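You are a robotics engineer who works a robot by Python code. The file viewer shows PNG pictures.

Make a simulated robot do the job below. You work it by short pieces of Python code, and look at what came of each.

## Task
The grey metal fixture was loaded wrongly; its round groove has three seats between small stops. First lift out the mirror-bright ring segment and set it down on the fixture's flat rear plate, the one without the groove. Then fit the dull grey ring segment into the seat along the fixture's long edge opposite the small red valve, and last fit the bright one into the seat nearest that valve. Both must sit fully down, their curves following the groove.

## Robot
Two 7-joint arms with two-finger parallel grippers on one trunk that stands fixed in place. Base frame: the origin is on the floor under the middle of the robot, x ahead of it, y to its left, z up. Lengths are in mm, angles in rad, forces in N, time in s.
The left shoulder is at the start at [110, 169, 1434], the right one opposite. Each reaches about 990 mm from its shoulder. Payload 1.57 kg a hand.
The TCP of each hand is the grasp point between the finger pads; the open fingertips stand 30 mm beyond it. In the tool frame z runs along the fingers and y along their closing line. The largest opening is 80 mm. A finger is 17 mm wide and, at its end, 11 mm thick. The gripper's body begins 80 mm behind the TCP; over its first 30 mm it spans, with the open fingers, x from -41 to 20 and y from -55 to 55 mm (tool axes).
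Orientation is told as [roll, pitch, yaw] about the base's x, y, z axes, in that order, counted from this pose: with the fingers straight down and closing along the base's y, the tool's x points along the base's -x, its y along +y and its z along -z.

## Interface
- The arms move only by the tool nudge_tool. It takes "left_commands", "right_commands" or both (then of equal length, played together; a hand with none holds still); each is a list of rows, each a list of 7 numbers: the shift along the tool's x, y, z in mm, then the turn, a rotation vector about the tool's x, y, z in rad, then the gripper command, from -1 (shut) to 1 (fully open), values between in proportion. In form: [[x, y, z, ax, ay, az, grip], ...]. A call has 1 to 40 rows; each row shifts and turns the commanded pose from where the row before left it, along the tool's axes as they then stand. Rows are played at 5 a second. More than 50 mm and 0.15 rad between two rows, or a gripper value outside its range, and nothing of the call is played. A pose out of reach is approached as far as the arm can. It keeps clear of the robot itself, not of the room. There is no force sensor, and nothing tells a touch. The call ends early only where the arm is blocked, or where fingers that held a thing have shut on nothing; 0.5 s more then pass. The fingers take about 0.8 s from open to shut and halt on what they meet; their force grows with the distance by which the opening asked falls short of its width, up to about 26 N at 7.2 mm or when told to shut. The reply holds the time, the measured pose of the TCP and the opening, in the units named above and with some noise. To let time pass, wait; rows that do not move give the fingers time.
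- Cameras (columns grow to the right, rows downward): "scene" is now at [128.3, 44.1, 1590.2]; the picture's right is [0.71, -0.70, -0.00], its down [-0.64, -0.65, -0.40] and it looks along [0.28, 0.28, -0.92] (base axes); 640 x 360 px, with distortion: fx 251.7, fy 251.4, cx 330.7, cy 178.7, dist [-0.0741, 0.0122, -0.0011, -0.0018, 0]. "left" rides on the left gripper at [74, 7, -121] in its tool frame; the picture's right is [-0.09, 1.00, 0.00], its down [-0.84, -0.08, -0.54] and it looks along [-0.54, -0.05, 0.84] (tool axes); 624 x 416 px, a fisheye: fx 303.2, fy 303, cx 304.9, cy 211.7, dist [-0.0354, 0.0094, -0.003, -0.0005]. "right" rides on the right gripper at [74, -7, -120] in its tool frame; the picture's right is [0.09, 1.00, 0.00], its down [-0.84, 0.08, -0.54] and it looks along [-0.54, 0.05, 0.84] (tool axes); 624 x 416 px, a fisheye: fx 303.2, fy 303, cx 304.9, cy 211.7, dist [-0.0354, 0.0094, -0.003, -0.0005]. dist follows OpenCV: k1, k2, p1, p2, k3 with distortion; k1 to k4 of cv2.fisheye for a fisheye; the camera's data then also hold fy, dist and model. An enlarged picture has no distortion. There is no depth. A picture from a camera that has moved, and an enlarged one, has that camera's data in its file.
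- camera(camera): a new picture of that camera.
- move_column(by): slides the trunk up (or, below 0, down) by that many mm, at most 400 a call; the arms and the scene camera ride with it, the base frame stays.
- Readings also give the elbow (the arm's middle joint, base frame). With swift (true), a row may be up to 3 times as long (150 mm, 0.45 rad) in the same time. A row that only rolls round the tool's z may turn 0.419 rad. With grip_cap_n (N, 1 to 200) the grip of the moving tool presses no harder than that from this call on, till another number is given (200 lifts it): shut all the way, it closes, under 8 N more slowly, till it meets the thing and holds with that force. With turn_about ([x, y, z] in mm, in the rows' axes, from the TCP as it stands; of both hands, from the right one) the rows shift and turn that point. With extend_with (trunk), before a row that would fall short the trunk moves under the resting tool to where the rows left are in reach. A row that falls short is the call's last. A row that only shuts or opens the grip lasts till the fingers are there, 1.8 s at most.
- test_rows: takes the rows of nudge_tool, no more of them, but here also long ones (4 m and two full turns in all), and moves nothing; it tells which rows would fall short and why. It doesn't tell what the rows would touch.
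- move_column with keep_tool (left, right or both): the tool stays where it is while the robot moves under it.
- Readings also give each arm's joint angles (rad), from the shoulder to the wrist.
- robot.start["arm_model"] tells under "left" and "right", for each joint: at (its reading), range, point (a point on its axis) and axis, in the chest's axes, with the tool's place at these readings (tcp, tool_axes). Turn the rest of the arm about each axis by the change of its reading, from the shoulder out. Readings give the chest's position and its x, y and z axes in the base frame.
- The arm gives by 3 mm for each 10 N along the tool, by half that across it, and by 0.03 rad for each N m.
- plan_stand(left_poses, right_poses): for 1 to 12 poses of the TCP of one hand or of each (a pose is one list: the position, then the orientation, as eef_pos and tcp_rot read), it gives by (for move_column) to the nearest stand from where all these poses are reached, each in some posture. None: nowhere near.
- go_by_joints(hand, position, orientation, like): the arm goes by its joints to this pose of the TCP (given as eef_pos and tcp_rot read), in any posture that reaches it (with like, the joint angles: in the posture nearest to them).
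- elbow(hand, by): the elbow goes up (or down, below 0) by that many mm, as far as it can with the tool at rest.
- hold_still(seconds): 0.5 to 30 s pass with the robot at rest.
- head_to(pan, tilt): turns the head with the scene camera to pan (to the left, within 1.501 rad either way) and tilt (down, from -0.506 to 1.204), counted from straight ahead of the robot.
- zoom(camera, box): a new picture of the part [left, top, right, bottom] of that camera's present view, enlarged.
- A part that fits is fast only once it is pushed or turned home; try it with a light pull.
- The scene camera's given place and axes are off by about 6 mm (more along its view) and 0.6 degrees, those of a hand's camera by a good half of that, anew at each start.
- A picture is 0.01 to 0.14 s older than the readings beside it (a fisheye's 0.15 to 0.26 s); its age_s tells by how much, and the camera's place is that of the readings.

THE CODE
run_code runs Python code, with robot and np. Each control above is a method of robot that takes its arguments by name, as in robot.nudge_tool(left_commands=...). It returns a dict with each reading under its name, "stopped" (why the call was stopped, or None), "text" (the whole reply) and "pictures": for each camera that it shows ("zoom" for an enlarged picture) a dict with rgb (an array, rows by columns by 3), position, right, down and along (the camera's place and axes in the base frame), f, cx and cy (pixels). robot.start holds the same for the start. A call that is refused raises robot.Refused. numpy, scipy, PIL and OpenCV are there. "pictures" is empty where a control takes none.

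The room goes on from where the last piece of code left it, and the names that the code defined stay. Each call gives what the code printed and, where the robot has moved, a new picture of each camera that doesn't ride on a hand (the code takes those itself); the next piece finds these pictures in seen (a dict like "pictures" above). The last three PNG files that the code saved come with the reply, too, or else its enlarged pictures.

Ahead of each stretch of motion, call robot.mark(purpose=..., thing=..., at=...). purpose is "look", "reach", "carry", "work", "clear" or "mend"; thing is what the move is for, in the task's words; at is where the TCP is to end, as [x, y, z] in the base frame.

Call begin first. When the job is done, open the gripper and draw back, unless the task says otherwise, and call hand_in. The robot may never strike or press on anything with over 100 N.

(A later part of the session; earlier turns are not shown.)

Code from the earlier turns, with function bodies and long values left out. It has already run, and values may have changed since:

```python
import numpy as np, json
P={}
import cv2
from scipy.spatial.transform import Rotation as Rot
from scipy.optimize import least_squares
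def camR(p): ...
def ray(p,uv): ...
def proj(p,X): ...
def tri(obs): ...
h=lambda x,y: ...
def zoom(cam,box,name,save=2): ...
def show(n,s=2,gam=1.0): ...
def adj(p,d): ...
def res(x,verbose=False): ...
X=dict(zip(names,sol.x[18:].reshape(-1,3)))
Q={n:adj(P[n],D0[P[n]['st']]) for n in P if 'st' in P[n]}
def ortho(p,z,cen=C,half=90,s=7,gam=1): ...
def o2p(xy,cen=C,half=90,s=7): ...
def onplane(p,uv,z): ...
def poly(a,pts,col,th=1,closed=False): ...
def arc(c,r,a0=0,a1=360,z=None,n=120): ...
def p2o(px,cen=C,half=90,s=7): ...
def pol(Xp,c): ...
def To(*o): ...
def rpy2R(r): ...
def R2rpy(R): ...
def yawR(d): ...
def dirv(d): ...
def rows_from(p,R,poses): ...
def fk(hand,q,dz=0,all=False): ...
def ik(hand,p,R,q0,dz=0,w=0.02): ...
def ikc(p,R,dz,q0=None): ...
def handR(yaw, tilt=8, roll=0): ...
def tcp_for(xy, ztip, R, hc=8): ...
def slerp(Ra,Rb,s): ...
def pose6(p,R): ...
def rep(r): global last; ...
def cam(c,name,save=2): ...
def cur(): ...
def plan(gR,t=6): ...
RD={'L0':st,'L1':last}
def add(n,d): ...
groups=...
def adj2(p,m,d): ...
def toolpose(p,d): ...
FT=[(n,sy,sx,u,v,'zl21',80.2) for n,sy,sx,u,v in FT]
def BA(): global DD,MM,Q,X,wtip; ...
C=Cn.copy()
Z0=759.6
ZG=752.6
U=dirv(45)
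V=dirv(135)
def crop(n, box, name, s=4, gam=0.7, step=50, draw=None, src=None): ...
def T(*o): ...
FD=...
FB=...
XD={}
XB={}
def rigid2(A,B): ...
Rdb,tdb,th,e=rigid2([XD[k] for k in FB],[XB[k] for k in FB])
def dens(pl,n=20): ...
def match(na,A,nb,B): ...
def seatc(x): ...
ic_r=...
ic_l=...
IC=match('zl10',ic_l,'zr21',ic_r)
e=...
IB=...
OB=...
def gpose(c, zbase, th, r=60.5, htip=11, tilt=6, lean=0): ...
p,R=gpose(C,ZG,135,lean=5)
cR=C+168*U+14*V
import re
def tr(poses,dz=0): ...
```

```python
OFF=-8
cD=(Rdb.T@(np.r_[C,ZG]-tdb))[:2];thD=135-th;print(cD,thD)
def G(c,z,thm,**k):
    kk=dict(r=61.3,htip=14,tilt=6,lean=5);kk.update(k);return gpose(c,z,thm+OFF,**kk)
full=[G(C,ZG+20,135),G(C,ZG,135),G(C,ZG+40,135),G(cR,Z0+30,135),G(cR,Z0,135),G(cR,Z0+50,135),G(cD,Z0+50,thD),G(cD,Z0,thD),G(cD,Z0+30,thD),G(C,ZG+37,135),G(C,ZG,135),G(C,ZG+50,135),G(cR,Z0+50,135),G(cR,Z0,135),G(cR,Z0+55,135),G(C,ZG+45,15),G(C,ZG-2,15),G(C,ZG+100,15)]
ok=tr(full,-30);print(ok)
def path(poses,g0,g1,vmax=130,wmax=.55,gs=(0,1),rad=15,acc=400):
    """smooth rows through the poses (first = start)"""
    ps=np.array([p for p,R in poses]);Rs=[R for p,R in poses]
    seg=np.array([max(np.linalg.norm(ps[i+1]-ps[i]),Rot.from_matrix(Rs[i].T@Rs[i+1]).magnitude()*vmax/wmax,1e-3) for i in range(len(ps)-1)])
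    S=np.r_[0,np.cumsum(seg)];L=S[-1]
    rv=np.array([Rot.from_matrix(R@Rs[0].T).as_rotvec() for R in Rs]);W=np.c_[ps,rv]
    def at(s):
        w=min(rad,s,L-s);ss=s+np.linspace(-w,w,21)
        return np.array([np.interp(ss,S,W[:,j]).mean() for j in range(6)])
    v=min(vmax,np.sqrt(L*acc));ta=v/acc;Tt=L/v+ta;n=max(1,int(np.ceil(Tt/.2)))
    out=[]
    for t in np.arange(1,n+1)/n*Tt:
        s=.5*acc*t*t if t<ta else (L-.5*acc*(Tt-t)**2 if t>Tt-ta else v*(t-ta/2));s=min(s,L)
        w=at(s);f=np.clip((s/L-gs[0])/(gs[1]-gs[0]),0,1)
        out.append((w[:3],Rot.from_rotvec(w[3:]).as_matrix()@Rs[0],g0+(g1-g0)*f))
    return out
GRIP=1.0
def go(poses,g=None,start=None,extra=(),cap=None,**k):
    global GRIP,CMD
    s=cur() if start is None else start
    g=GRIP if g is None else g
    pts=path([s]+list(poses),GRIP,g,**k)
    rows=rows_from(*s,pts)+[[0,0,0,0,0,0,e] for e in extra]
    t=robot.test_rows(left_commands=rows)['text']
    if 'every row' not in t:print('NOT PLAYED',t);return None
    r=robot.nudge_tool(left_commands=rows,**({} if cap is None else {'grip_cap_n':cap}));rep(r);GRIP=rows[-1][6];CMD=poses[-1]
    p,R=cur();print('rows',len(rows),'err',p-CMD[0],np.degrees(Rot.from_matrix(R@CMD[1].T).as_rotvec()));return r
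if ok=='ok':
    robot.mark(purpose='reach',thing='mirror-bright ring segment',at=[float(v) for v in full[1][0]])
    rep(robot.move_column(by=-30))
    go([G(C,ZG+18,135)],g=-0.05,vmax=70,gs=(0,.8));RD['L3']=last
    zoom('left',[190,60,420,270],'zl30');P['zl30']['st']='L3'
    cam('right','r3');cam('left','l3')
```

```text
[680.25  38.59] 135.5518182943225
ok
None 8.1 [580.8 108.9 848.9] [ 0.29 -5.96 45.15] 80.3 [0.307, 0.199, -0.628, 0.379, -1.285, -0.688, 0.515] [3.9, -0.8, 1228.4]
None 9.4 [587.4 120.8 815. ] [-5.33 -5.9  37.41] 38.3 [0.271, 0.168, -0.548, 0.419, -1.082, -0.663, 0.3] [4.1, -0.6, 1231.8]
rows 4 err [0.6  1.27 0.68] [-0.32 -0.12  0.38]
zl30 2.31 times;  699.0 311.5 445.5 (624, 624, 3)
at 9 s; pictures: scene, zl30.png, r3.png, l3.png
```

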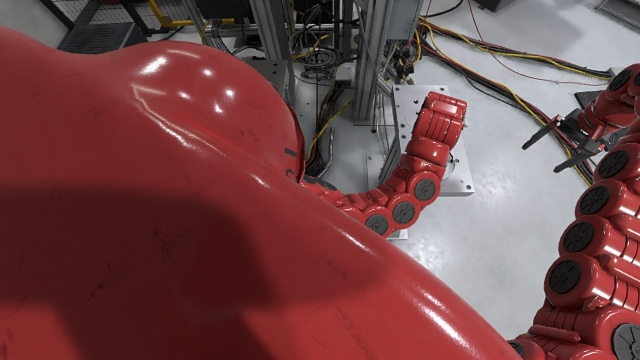

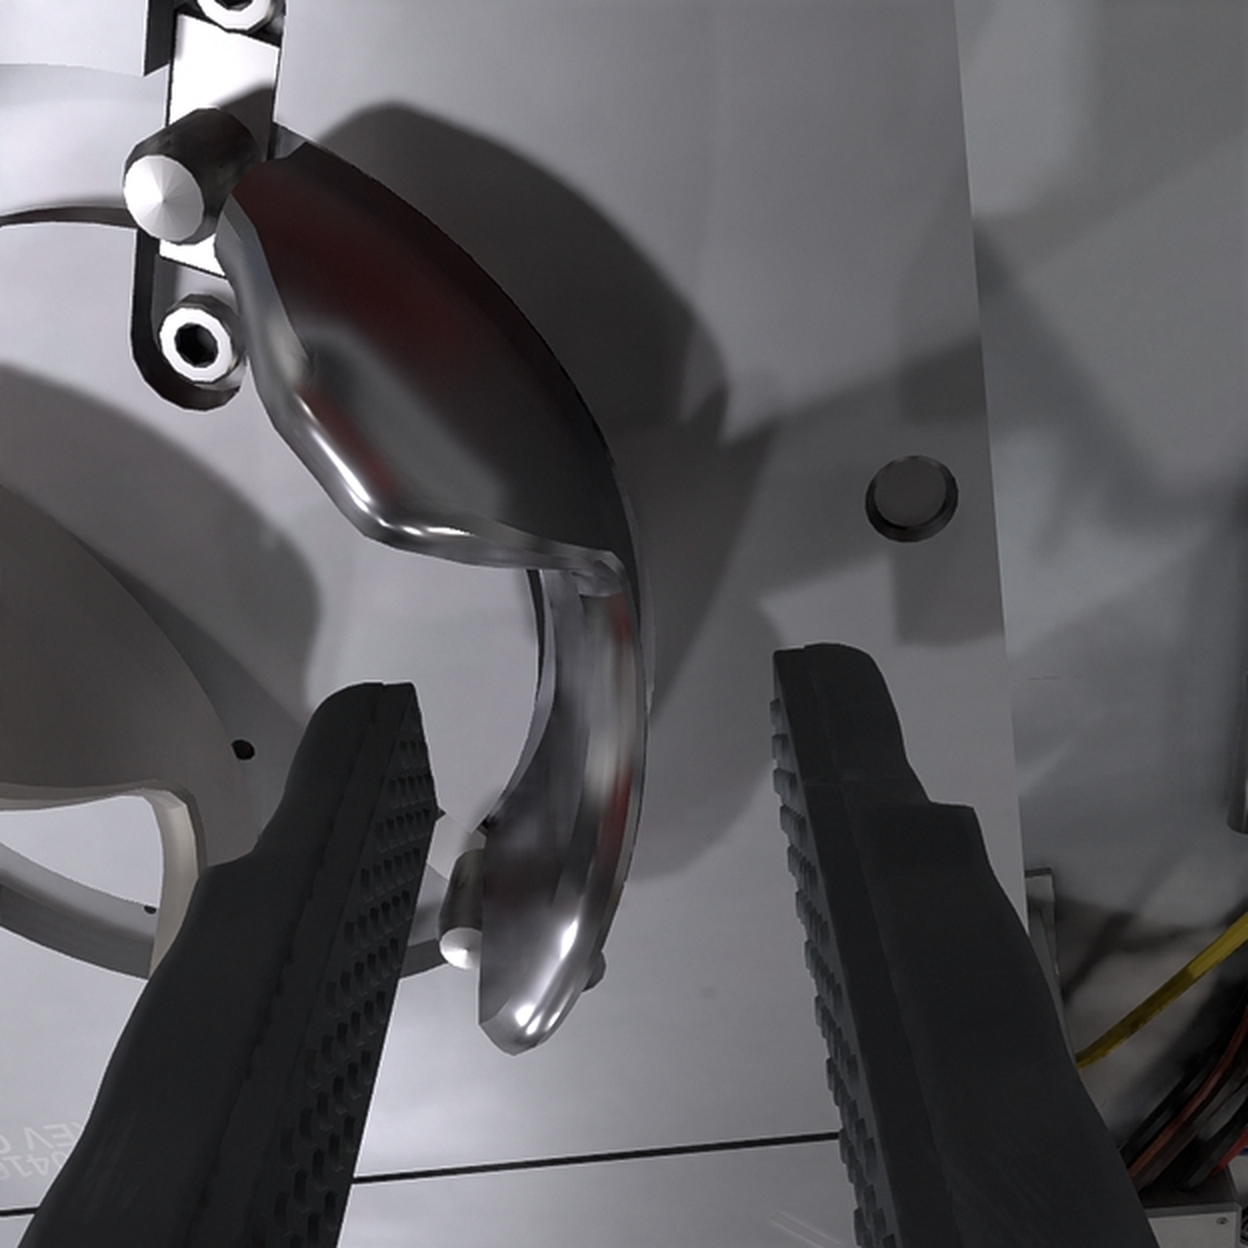

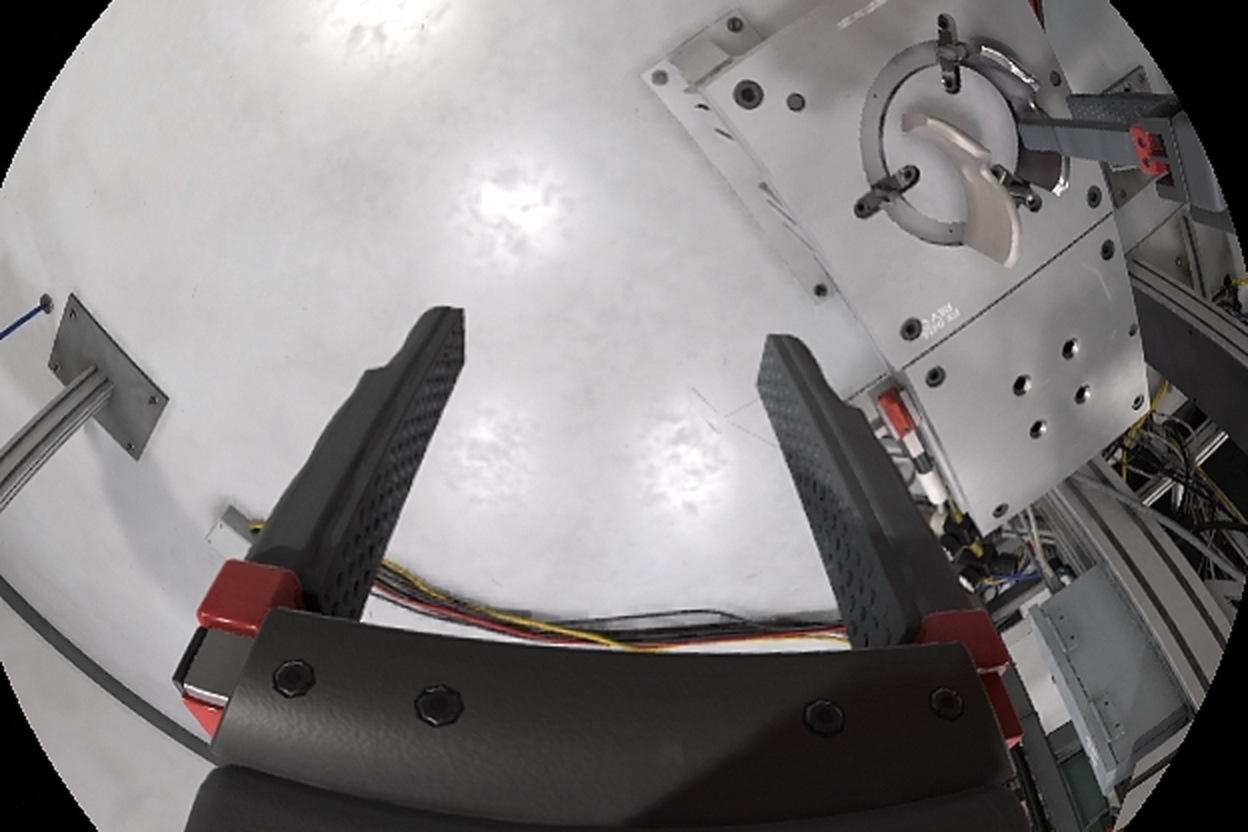

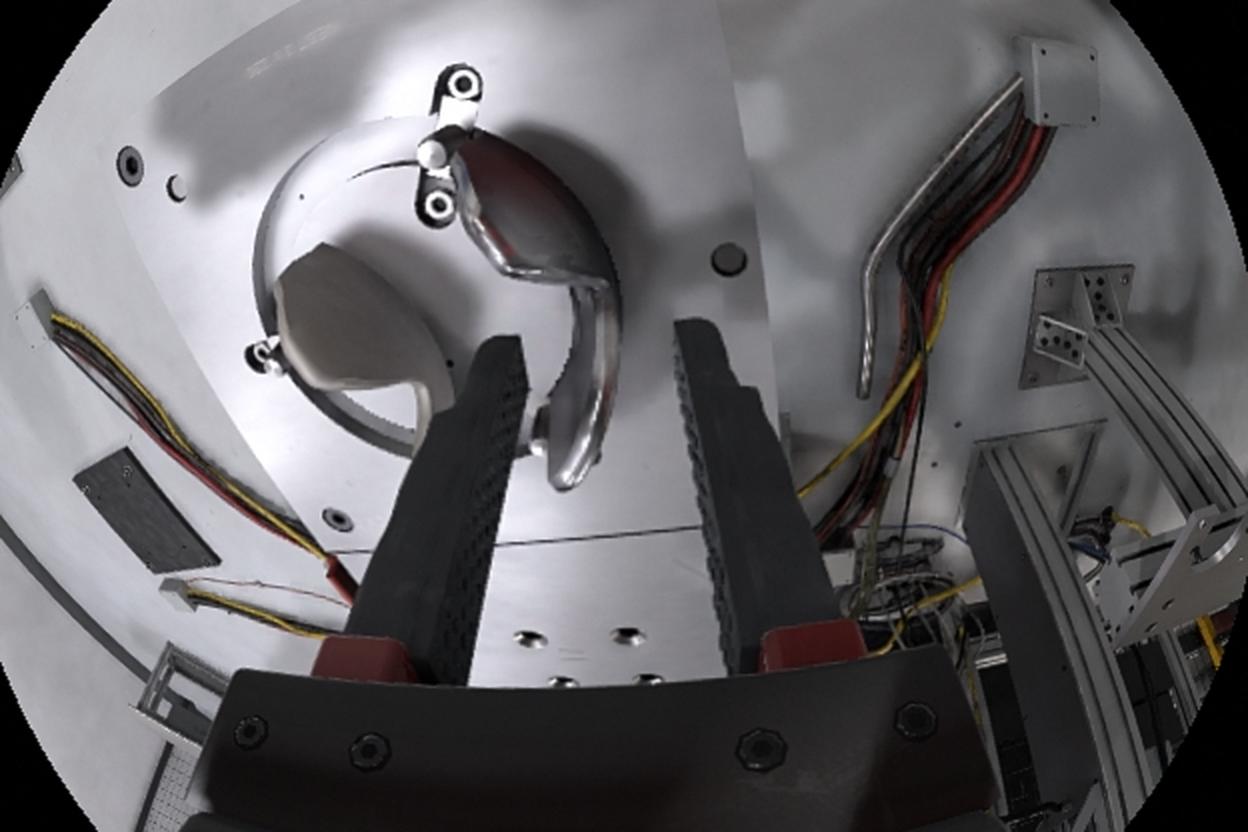

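```python
zoom('right',[440,10,560,130],'zr30',0);P['zr30']['st']='R3';show('zr30',2,.8)
zoom('left',[50,20,390,330],'zl31');P['zl31']['st']='L3'
```

```text
zr30 1.88 times;  569.1 -282.7 755.8 (624, 624, 3)
zl31 1.10 times;  332.7 509.5 405.1 (624, 624, 3)
at 9 s; pictures: zr30.png, zl31.png
```

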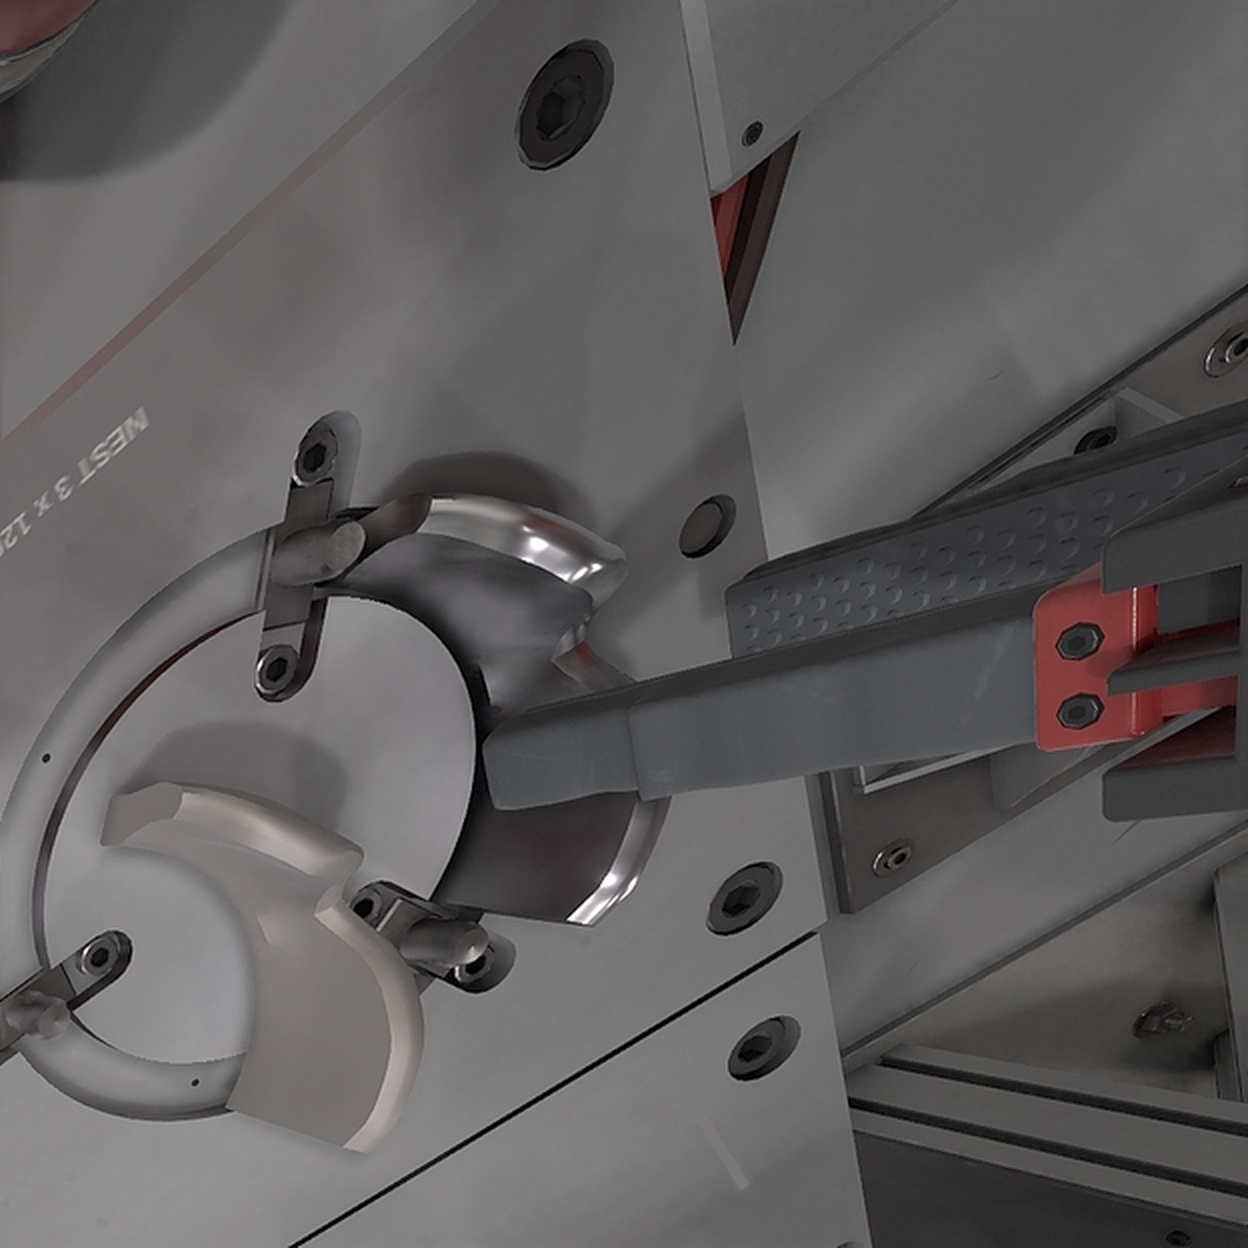

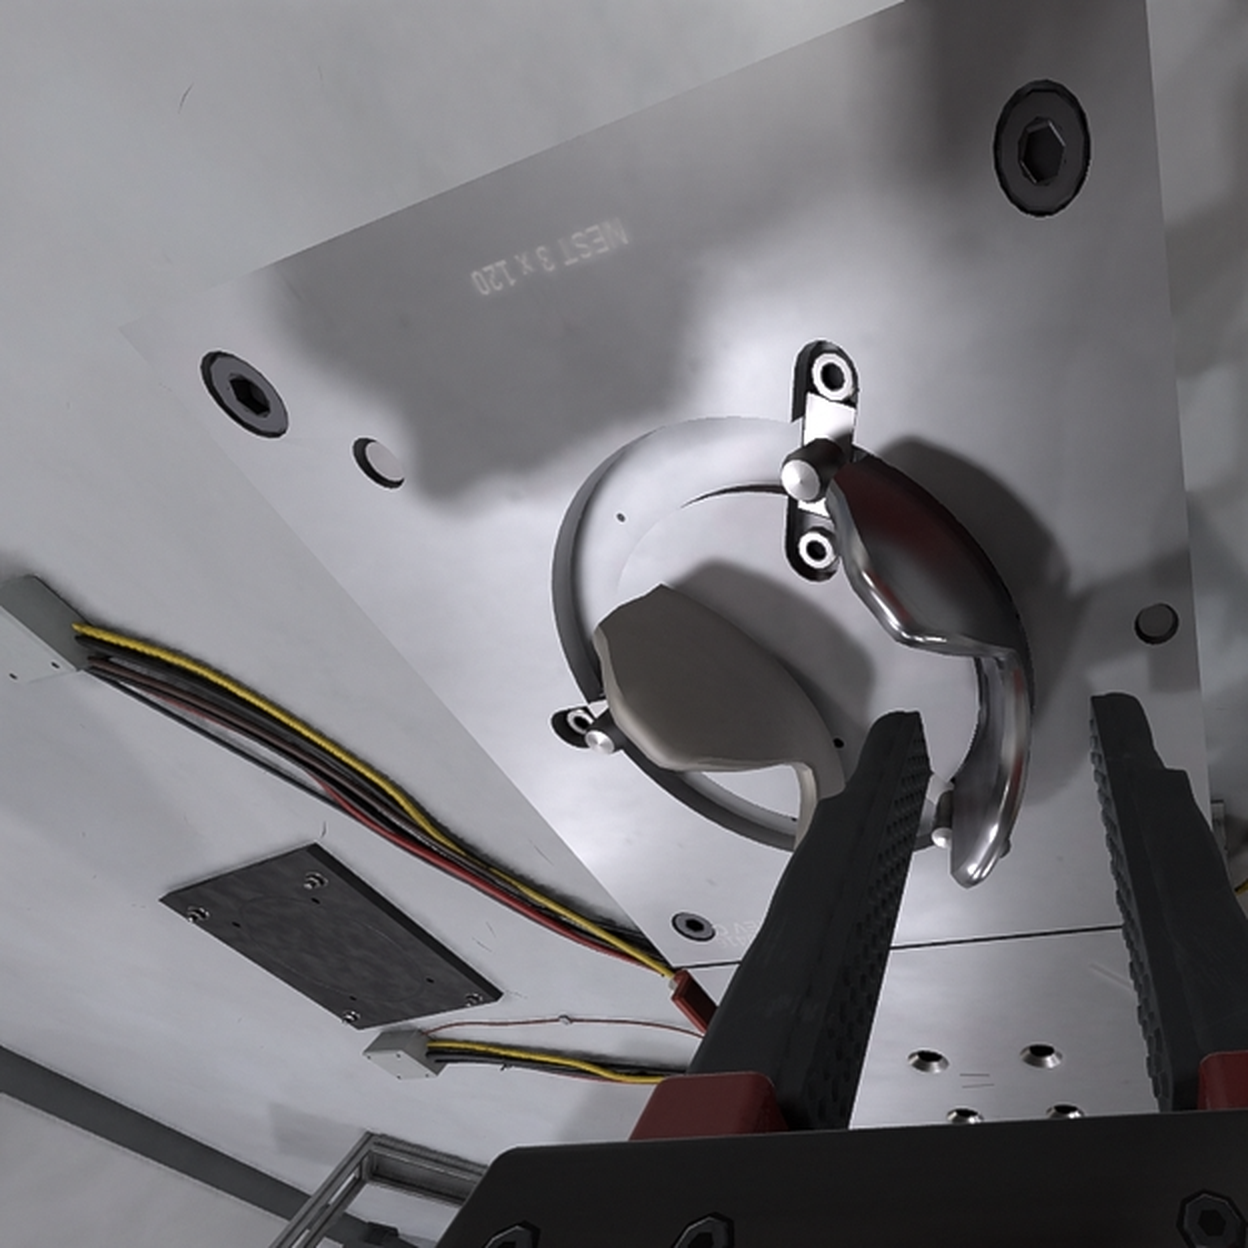

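```python
add('zl30',dict(pin2=(164,197),s2i=(198,345),cen=(243,749),pin3=(464,947)))
add('zl31',dict(A=(1042,149),B=(246,394),s2o=(832,376),s2i=(817,549),pin2=(801,479),g1=(621,517),pin1=(599,741),s1o=(581,721),D=(693,925),h1=(1041,1056),h2=(928,1061)))
add('zr30',dict(A=(562,105),s2o=(315,458),s2i=(277,670),pin2=(343,546),g1=(46,758),g2=(195,1082.5),s1i=(99,956),pin3=(470,944),C=(742,899),E=(762,1048)))
FT+=[('zl30',-1,1,413,684,'zl30',38.2),('zl30',-1,-1,439,810,'zl30',38.2),('zl30',1,1,775,651,'zl30',38.2),('zr30',1,1,726,592,'zl30',38.2)]
Xold=dict(X);Cold=C.copy()
BA()
Cn=np.mean([X[k] for k in groups[2]+groups[4]],0)[:2]
for k in groups[2]+groups[3]:print(k,pol(X[k],Cn))
print(T(('zl30',775,651),('zr30',726,592)))
for k,o in FD.items():XD[k],e=T(*o);print('D',k,XD[k],e)
for k,o in FB.items():XB[k],e=T(*o);print('B',k,XB[k],e,pol(XB[k],Cn))
print(toolpose(P['zl30'],DD['L3'])[0],last['left_eef_pos'])
```

```text
a zr2 [-0.24 -1.15]
b zr2 [ 1.24 -0.87]
c zs5 [-1.03 -0.65]
f zr2 [-0.1   1.42]
pin3 zr3 [-0.56 -1.07]
pin3 zr30 [0.02 1.04]
s2i zl3 [ 1.17 -0.4 ]
B zs1 [0.09 1.22]
tip zl21 [0.36 0.09]
tip zl21 [0.06 0.44]
tip zl21 [ 0.47 -0.05]
tip zl21 [0.18 0.4 ]
tip zr20 [-0.13  0.96]
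tip zr20 [ 0.32 -0.15]
tip zl30 [ 0.27 -0.45]
tip zl30 [-0.69 -0.53]
tip zl30 [-0.03  0.2 ]
tip zr30 [-0.77 -0.58]
sd [0.38 0.38 0.84] [0.09 0.19 0.72 0.34]
S [  3.16   0.77 -10.45] [ 0.08 -0.34  0.33]
L [ 3.42 -0.75  7.6 ] [ 0.03 -0.2   0.06]
R [0.71 1.14 3.88] [ 0.02 -0.38  0.19]
L0 [-0.16  0.1  -0.29] [ 0.05  0.06 -0.09]
L1 [0.43 0.06 0.12] [-0.05 -0.06 -0.01]
L2 [-0.2   0.03  0.08] [-0.01 -0.04 -0.06]
L3 [-0.12 -0.21  0.11] [0.01 0.02 0.17]
R0 [-0.2  -0.21  0.17] [0.01 0.04 0.02]
R2 [0.21 0.05 0.03] [ 0.02 -0.   -0.07]
R3 [ 0.08  0.19 -0.28] [-0.06 -0.04 -0.01]
S0 [-0.   -0.03  0.04] [ 0.02  0.01 -0.01]
w [ 8.05  0.93 29.49  0.07] [759.39 760.32 772.23 752.37 756.08 759.76 759.62] [626.84  70.51 772.23] [626.76  70.51 756.08]
pin1 [ 58.54 315.05]
pin2 [ 58.47 194.96]
pin3 [58.46 74.93]
g1 [ 57.85 254.89]
g2 [58.02 15.08]
(array([572.6 , 131.96, 784.27]), array([0.22, 0.22]))
D nbo [618.39  30.22 760.19] [0.25 0.05 0.13 0.15 0.29]
D nbi [628.41  31.48 760.18] [0.01 0.01]
D fbi [687.26  90.31 763.8 ] [0.82 0.72 1.54]
D fti [686.66  97.12 801.45] [0.08 0.07 0.12 0.09]
D vi [638.53  80.73 777.9 ] [0.28 0.21 0.33 0.43 0.31]
D nti [622.19  31.17 789.24] [0.25 0.21 0.07 0.06 0.52 0.18]
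B fti [634.14 129.07 792.71] [0.17 0.04 0.14 0.31 0.14 0.27] [59.02 82.84]
B vi [584.95 112.7  771.03] [0.16 0.08 0.17 0.2  0.38] [ 59.41 134.76]
B nti [568.62  63.7  782.2 ] [0.04 0.26 0.56 0.39] [ 58.57 186.68]
[586.78 121.11 816.06] [587.4, 120.8, 815.0]
at 9 s; pictures: none, as the robot has not moved
```

```python
C=Cn.copy();Z0=759.3;ZG=752.3
Rdb,tdb,th,e=rigid2([XD[k] for k in FB],[XB[k] for k in FB])
cD=(Rdb.T@(np.r_[C,ZG]-tdb))[:2];thD=135-th;cR=C+168*U+14*V;print(cD,thD)
s=(np.array([586.9,120.8,815.6]),toolpose(P['zl30'],DD['L3'])[1])
go([G(C,ZG,135)],g=-.4,start=s,vmax=40,extra=[-.6,-.8,-1,-1]);RD['L4']=last
def views(i,lbox=(150,50,420,300),rbox=(440,10,560,130)):
    zoom('left',lbox,f'zl{i}0',0);P[f'zl{i}0']['st']=f'L{i}';show(f'zl{i}0',2,.8)
    zoom('right',rbox,f'zr{i}0',0);P[f'zr{i}0']['st']=f'R{i}';show(f'zr{i}0',2,.8);RD[f'L{i}']=last
views(4)
```

```text
[680.31  38.66] 135.54939283163458
None 11.6 [586.5 118.2 796.8] [-5.16 -6.13 36.27] 10.9 [0.286, 0.155, -0.543, 0.41, -1.056, -0.646, 0.3] [3.9, -0.8, 1231.8]
rows 7 err [-0.41 -1.42  0.78] [-0.05 -0.2  -0.75]
zl40 1.87 times;  566.9 366.6 408.2 (624, 624, 3)
zr40 1.88 times;  569.1 -282.7 755.8 (624, 624, 3)
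at 12 s; pictures: scene, zl40.png, zr40.png
```

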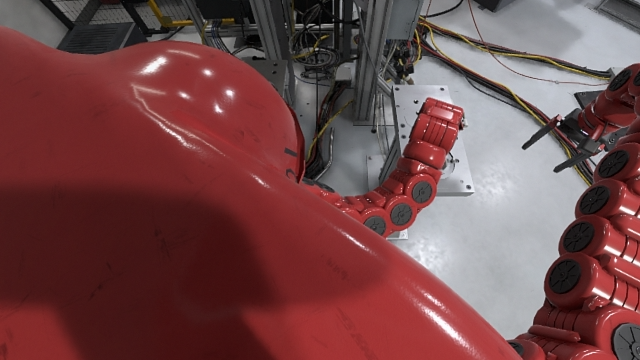

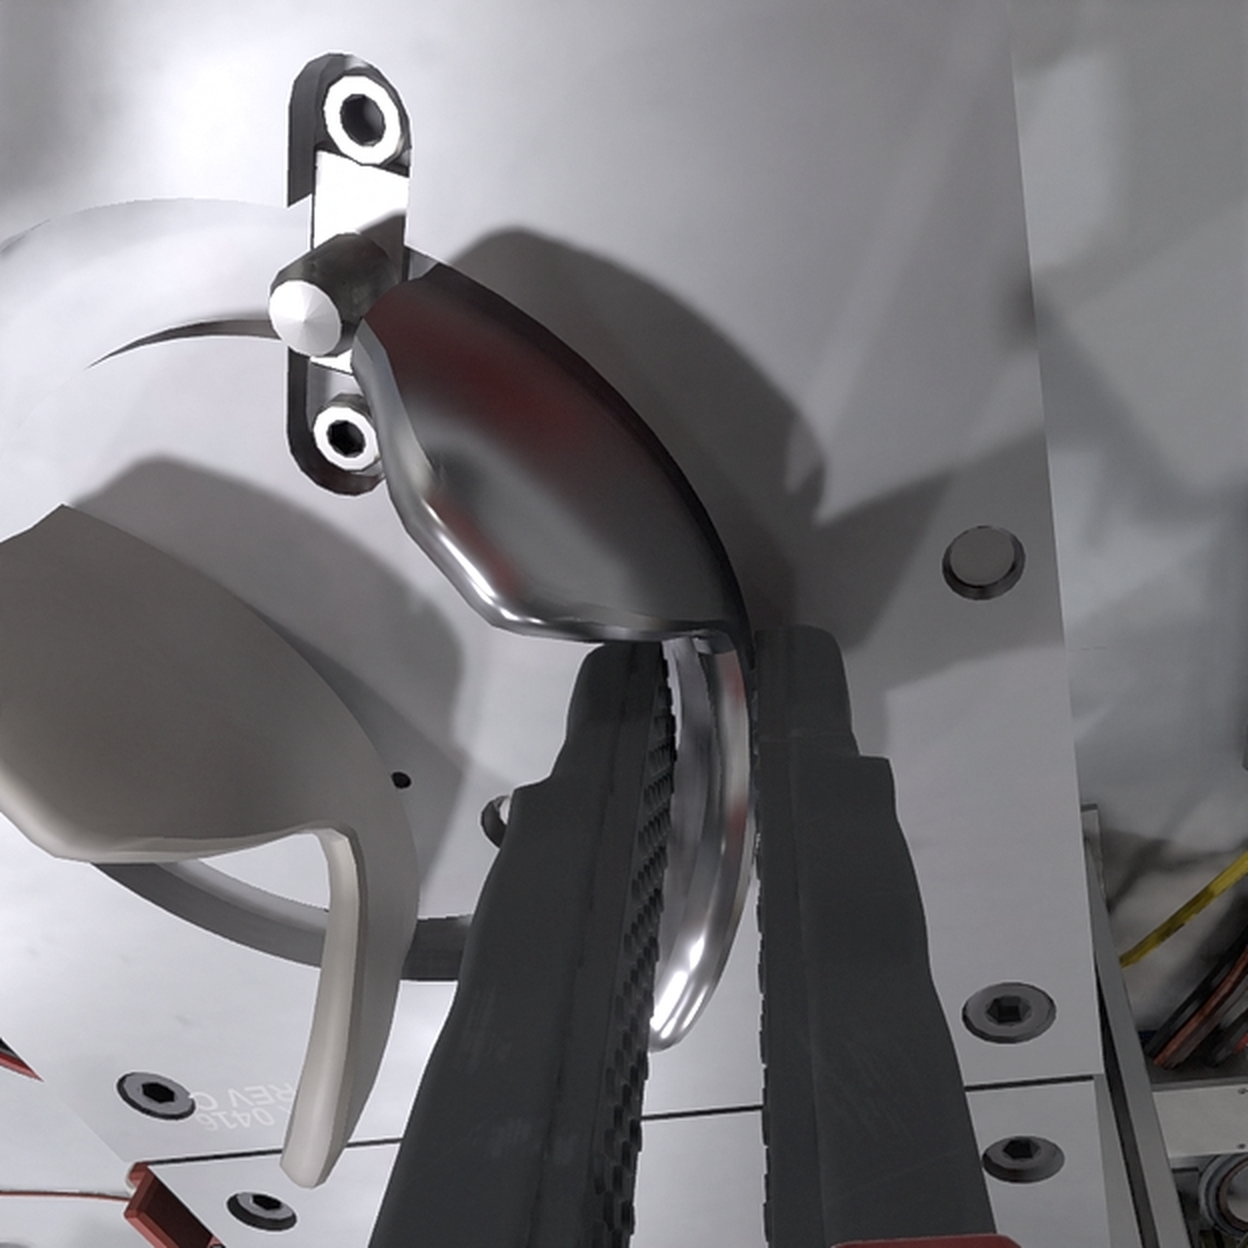

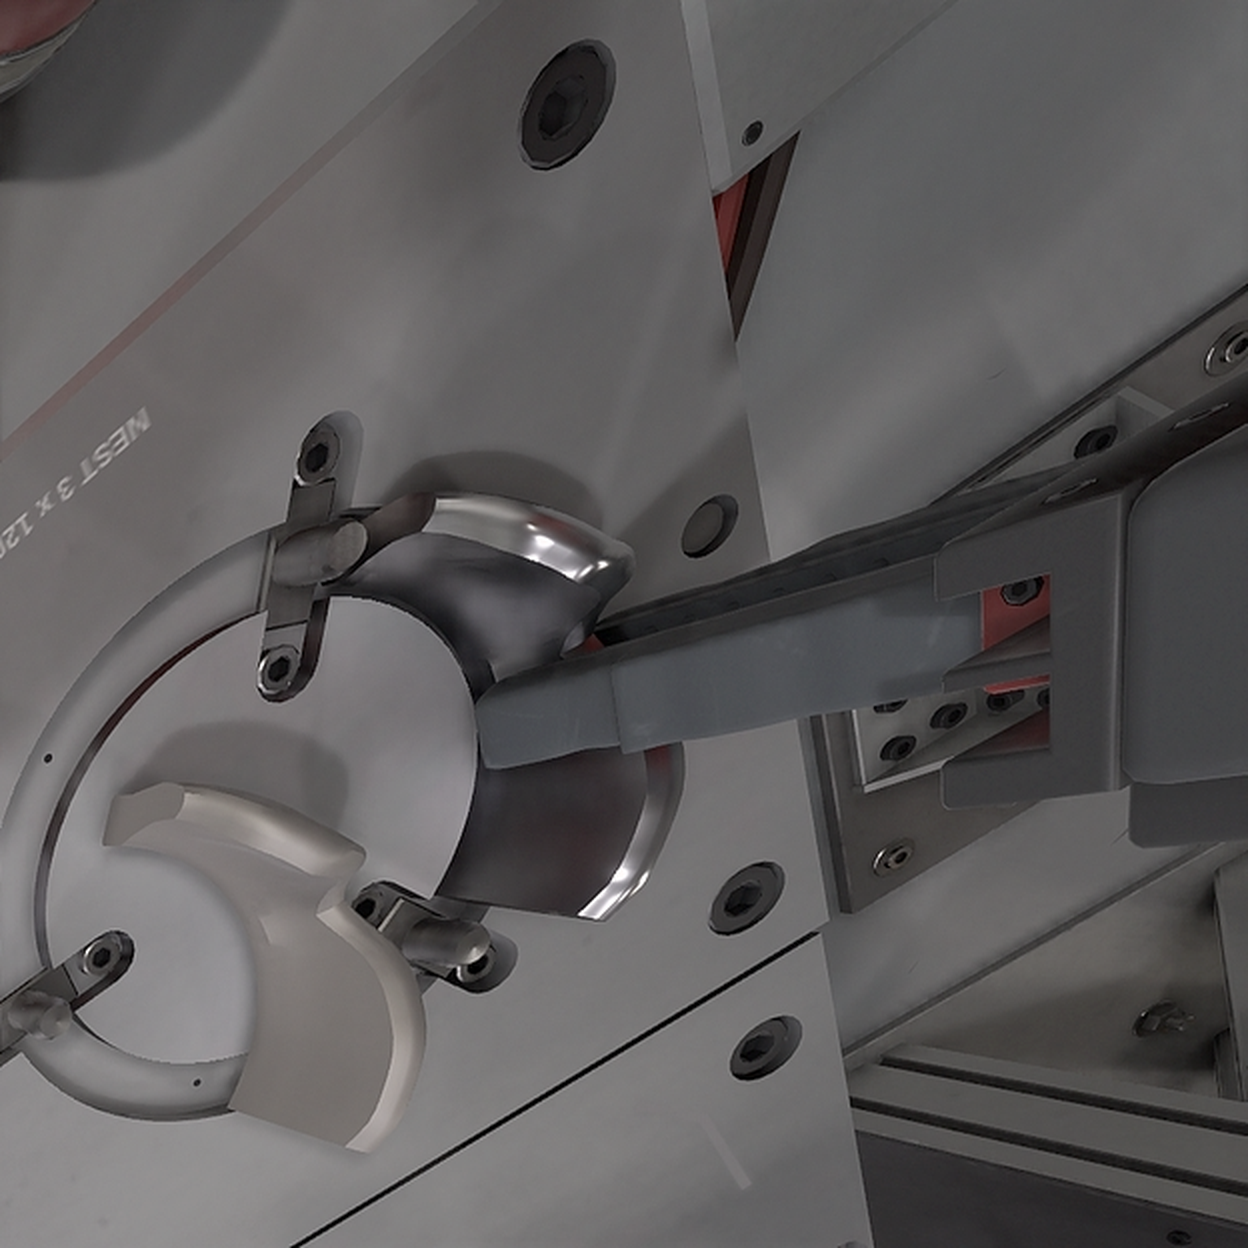

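```python
def resect(n,d,vb=True):
    p=P[n];m=MM[p['st'][0]]
    def f(x):
        q=adj2(p,m,x);return np.r_[np.concatenate([(proj(q,X[k])-h(*uv))/.5 for k,uv in d.items()]),x[:3]/.6,x[3:]/.002]
    s=least_squares(f,np.zeros(6),loss='soft_l1',f_scale=2,x_scale=[1,1,1,.003,.003,.003]);DD[p['st']]=s.x
    for k in P:
        if P[k].get('st')==p['st']:Q[k]=adj2(P[k],m,s.x)
    if vb:print(n,'resect',s.x[:3],np.degrees(s.x[3:]),'max px',np.abs(s.fun[:-6]).max().round(2)*.5)
# segment model in its own frame: origin centre of curvature at base, x toward the notch
Rs=Rot.from_euler('z',np.radians(135)).as_matrix()
toM=lambda x:Rs.T@(Rdb@x+tdb-np.r_[C,ZG-.55])
IC=match('zl10',ic_l,'zr21',ic_r)
MOD={k:toM(v) for k,v in XD.items()}
MOD['pk']=toM(IC[5][0])
CUR={'ic':np.array([toM(x) for x,e in IC]),
'ib':np.array([toM(onplane(Q['zr21'],h(*p),Z0+.5)) for p in [(183,444),(260,450),(340,467),(400,497),(460,550),(500,608),(530,690),(542,780),(538,860),(518,960),(500,1010),(481,1048)]]),
'ob':np.array([toM(onplane(Q['zl10'],h(*p),Z0+.5)) for p in [(440,532),(500,577),(550,627),(600,692),(635,765),(653,835)]]+[toM(onplane(Q['zl3'],h(*p),Z0+.5)) for p in [(880,830),(955,915),(1000,990),(1016,1025)]])}
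for k,v in MOD.items():print(k,v,pol(v,np.zeros(2)))
for k in ['ib','ob']:print(k,np.array([pol(v,np.zeros(2)) for v in CUR[k]]).T)
def d2poly(q,pl):
    a=pl[:-1];b=pl[1:]-a;t=np.clip(((q-a)*b).sum(1)/(b*b).sum(1),0,1);e=q-(a+t[:,None]*b);i=np.argmin((e*e).sum(1))
    return np.linalg.norm(e[i])*np.sign(b[i,0]*e[i,1]-b[i,1]*e[i,0])
def fitseg(obs,c,z,thm):
    Rn=Rot.from_euler('z',np.radians(thm)).as_matrix()
    def f(x):
        R=Rn@cv2.Rodrigues(x[3:].copy())[0];t=np.r_[c,z]+x[:3];r=[]
        for n,k,u,v in obs:
            if k in MOD:r+=list(proj(Q[n],R@MOD[k]+t)-h(u,v))
            else:r.append(d2poly(np.array(h(u,v)),proj(Q[n],CUR[k]@R.T+t)))
        return np.r_[r,x[:3]/30,x[3:]/.3]
    s=least_squares(f,np.zeros(6),loss='soft_l1',x_scale=[1,1,1,.02,.02,.02]);R=Rn@cv2.Rodrigues(s.x[3:].copy())[0];t=np.r_[c,z]+s.x[:3]
    print('res',s.fun[:-6].round(1));print('rot about radial,tangent,z',np.degrees(s.x[3:]))
    for a in (-52,0,52):
        w=R@np.r_[57.5*dirv(a),0]+t;print(' base',a,'r,th',pol(w,c)-[0,thm+a],'h',round(w[2]-z,2))
    return t,R
resect('zl40',dict(s2o=(363,120),pin2=(304,318),s2i=(346,438),cen=(401,780),C=(1008,1010),E=(1022,1156),D=(158,1094),G=(264,1208)))
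RF=dict(A=(564,105),s2o=(317,458),s2i=(279,670),pin2=(345,546),g1=(48,758),g2=(197,1082.5),s1i=(101,956),pin3=(472,944),C=(744,899),E=(764,1048))
resect('zr40',RF)
t,R=fitseg([('zl40','vi',697,651),('zl40','nti',353,365),('zl40','pk',499,626),('zr40','nti',421,533),('zr40','fti',578,917),('zr40','ic',645,790),('zr40','ic',540,565),('zl40','ic',405,530),('zl40','ic',600,641)],C,ZG,135)
tp,tR=toolpose(P['zl40'],DD['L4']);print(tp,np.degrees(R2rpy(tR)),pol(tp+22*tR[:,2],C))
```

```text
nbo [38.29 49.39  0.89] [62.5  52.22]
nbi [32.02 41.47  0.88] [52.39 52.33]
fbi [ 31.21 -41.74   4.5 ] [ 52.12 306.78]
fti [ 36.4  -46.18  42.15] [ 58.8  308.25]
vi [59.28 -0.78 18.6 ] [ 59.29 359.25]
nti [36.25 46.04 29.93] [58.6  51.79]
pk [47.89 22.57 47.15] [52.94 25.24]
ib [[ 52.38  52.11  52.46  52.58  52.6   52.64  52.57  52.69  52.93  53.65  53.96  53.98]
 [ 52.13  42.57  32.13  23.22  12.38   2.86 351.36 339.79 329.95 317.8  311.69 306.91]]
ob [[ 62.4   62.19  62.1   62.46  62.45  62.4   62.42  62.11  61.9   62.04]
 [ 52.22  41.96  32.11  20.31   8.03 356.26 340.47 325.58 312.81 306.78]]
zl40 resect [-0.07  0.16 -0.18] [-0.03 -0.04 -0.12] max px 0.425
zr40 resect [ 0.18  0.25 -0.41] [-0.11 -0.02 -0.01] max px 1.125
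res [ 0.4  0.7 -0.2  4.9 -0.9  0.3 -0.1 -0.5  0.1 -0.7 -1.6  0.3  1.5  0.4]
rot about radial,tangent,z [ 0.1  -0.78  0.73]
 base -52 r,th [58.81  1.34] h -0.49
 base 0 r,th [58.8  0.1] h -0.11
 base 52 r,th [57.81 -0.68] h -0.34
[586.24 119.57 796.56] [-5.29 -6.08 36.25] [ 61.52 127.52]
at 12 s; pictures: none, as the robot has not moved
```

```python
robot.mark(purpose='carry',thing='mirror-bright ring segment',at=[float(v) for v in G(cR,Z0,135,r=60)[0]])
go([G(C,ZG+4,135,r=60),G(C,ZG+36,135,r=60)],start=G(C,ZG,135),vmax=40,rad=3)
views(5)
```

```text
None 13.3 [588.  118.4 831.4] [-4.81 -6.13 36.5 ] 10.8 [0.234, 0.182, -0.539, 0.428, -1.1, -0.682, 0.281] [4.5, -0.5, 1231.8]
rows 6 err [ 0.31 -0.18 -0.62] [ 0.23  0.01 -0.48]
zl50 1.87 times;  566.9 366.6 408.2 (624, 624, 3)
zr50 1.88 times;  569.1 -282.7 755.8 (624, 624, 3)
at 13 s; pictures: scene, zl50.png, zr50.png
```

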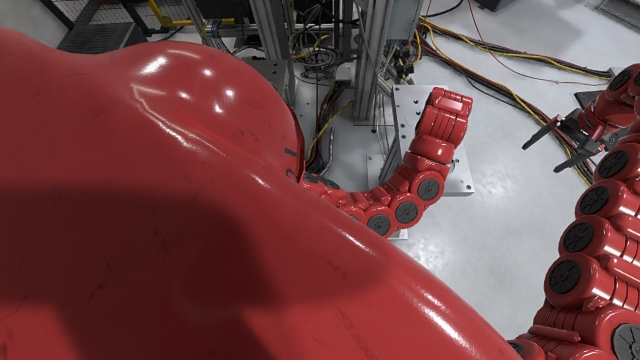

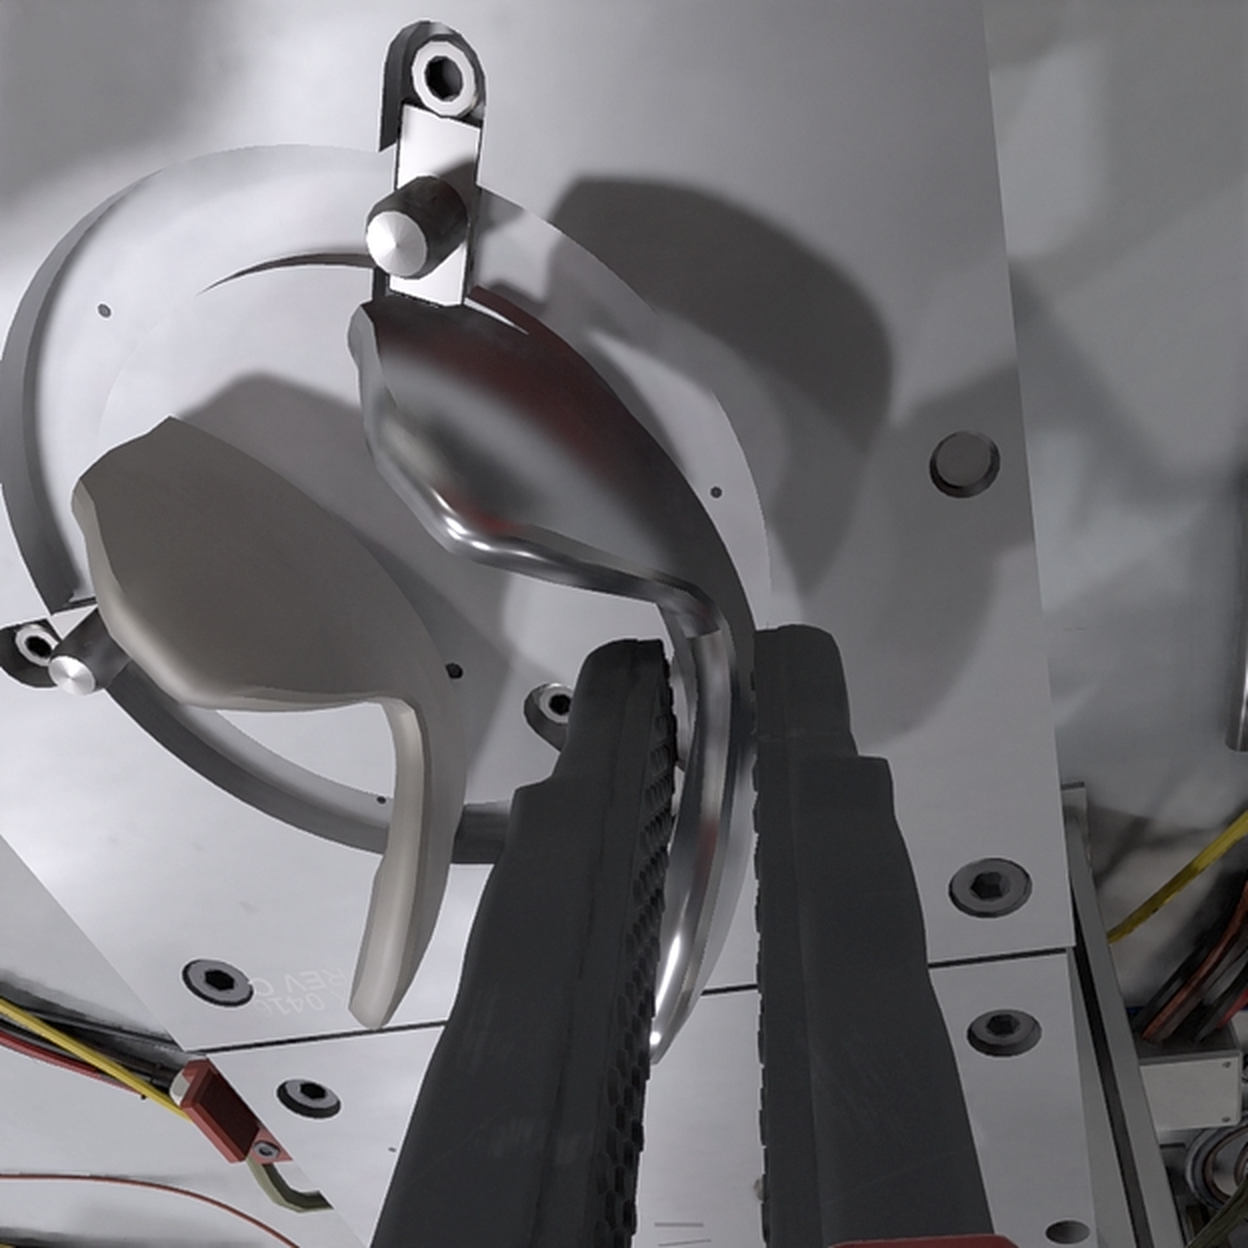

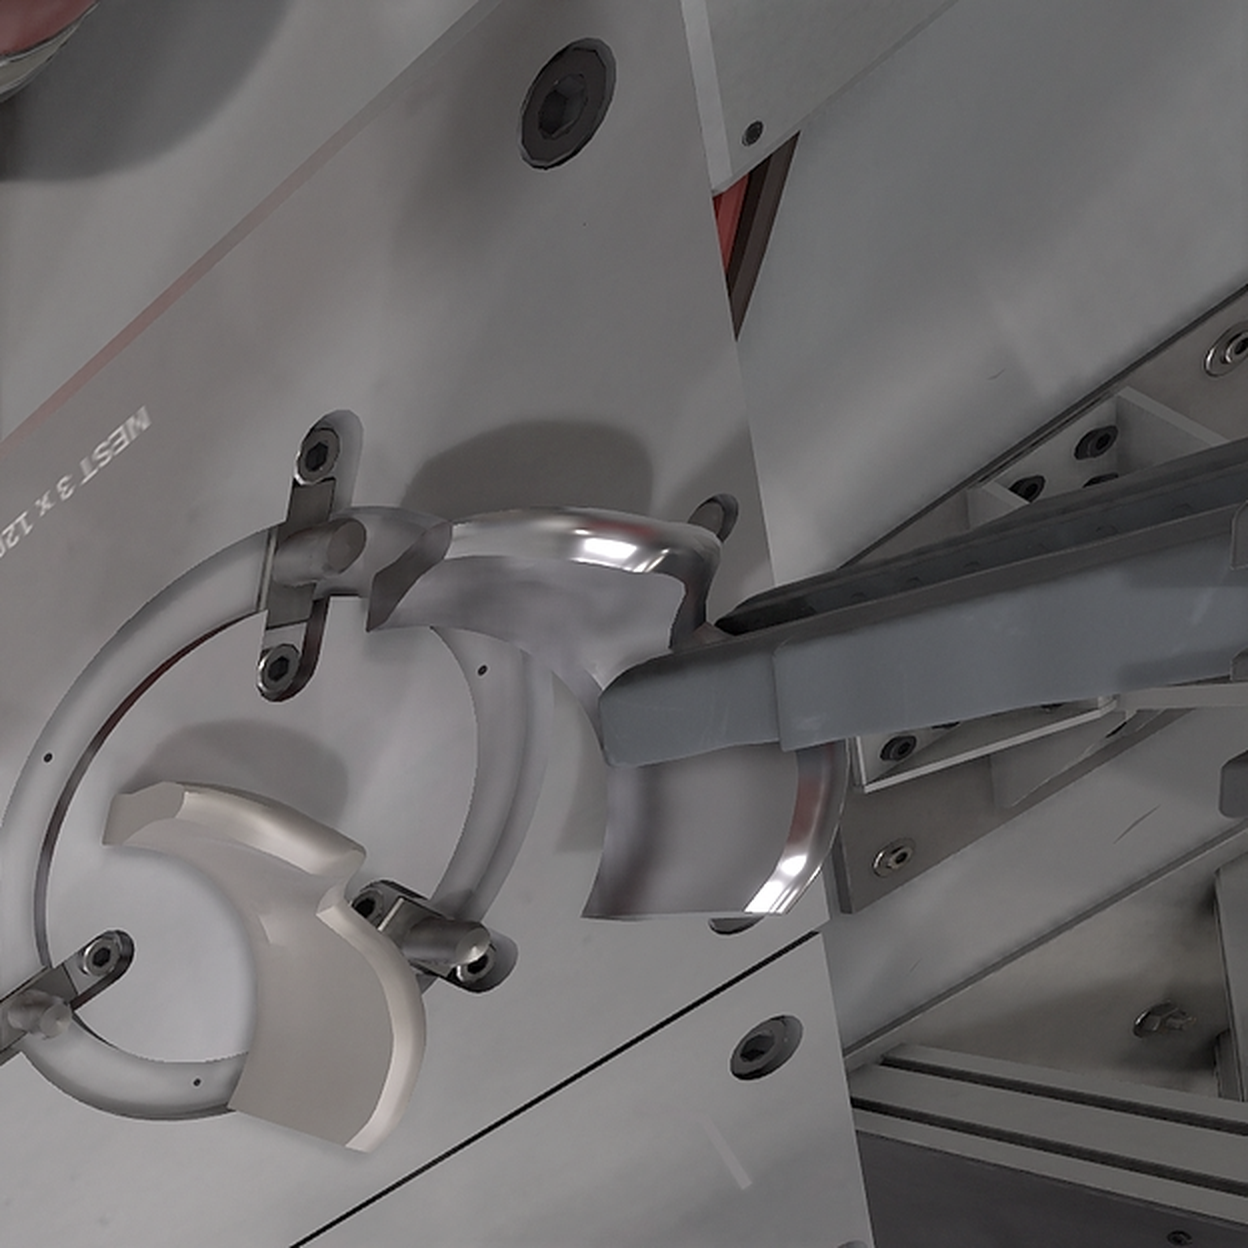

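```python
resect('zl50',dict(s2o=(443,78),pin2=(396,240),g1=(104,311),cen=(454,671),C=(990,886),E=(1004,1030),D=(218,981),G=(309,1096),pin1=(72,674),s3i=(560,704),g2=(381,800)))
RF2={k:v for k,v in RF.items() if k not in('C','pin3')}
resect('zr50',RF2)
t,R=fitseg([('zl50','vi',689,637),('zl50','nti',349,343),('zl50','pk',450,551),('zr50','nti',441,559),('zr50','fti',745,912),('zr50','nbi',367,631),('zr50','ic',798,780),('zr50','ic',590,563),('zl50','ic',378,470),('zl50','ic',600,591),('zr50','ib',607,810)],C,ZG,135)
tp,tR=toolpose(P['zl50'],DD['L5']);print(tp,np.degrees(R2rpy(tR)))
print('rot in tool axes',np.degrees(tR.T@Rot.from_matrix(R@Rs.T).as_rotvec()))
def overlay(n,t,R,box,name,s=4,gam=.8):
    dr=[(proj(Q[n],CUR[k]@R.T+t),(0,255,0)) for k in CUR]+[(proj(Q[n],R@v+t),(255,0,0)) for v in MOD.values()]
    crop(n,box,name,s,gam,100,dr)
overlay('zl50',t,R,(300,250,900,1100),'c1',3);overlay('zr50',t,R,(300,450,900,1000),'c2')
for sx in (1,-1):
    for sy in (1,-1):print(sx,sy,R.T@(tp+tR@[8*sx,5.4*sy,30]-t))
```

```text
zl50 resect [-0.97  0.7  -2.62] [-0.07  0.05 -0.06] max px 1.275
zr50 resect [ 0.04  0.18 -0.43] [-0.09 -0.02 -0.01] max px 0.69
res [ 0.1  0.4  0.2  6.2 -0.5 -0.3  1.2 -0.6  0.  -1.2 -0.6  0.1 -2.1  0.1 -0.   0.3  0.2]
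rot about radial,tangent,z [-13.83  -5.63   7.97]
 base -52 r,th [66.54  2.18] h 39.68
 base 0 r,th [59.17 -3.86] h 30.36
 base 52 r,th [48.11 -3.02] h 17.51
[586.84 119.46 829.53] [-4.84 -6.05 36.4 ]
rot in tool axes [ -8.44 -13.39  -6.01]
1 1 [66.3  -2.99 14.91]
1 -1 [56.15 -0.24 17.39]
-1 1 [ 61.75 -18.23  13.18]
-1 -1 [ 51.6  -15.48  15.65]
at 13 s; pictures: c1.png, c2.png
```

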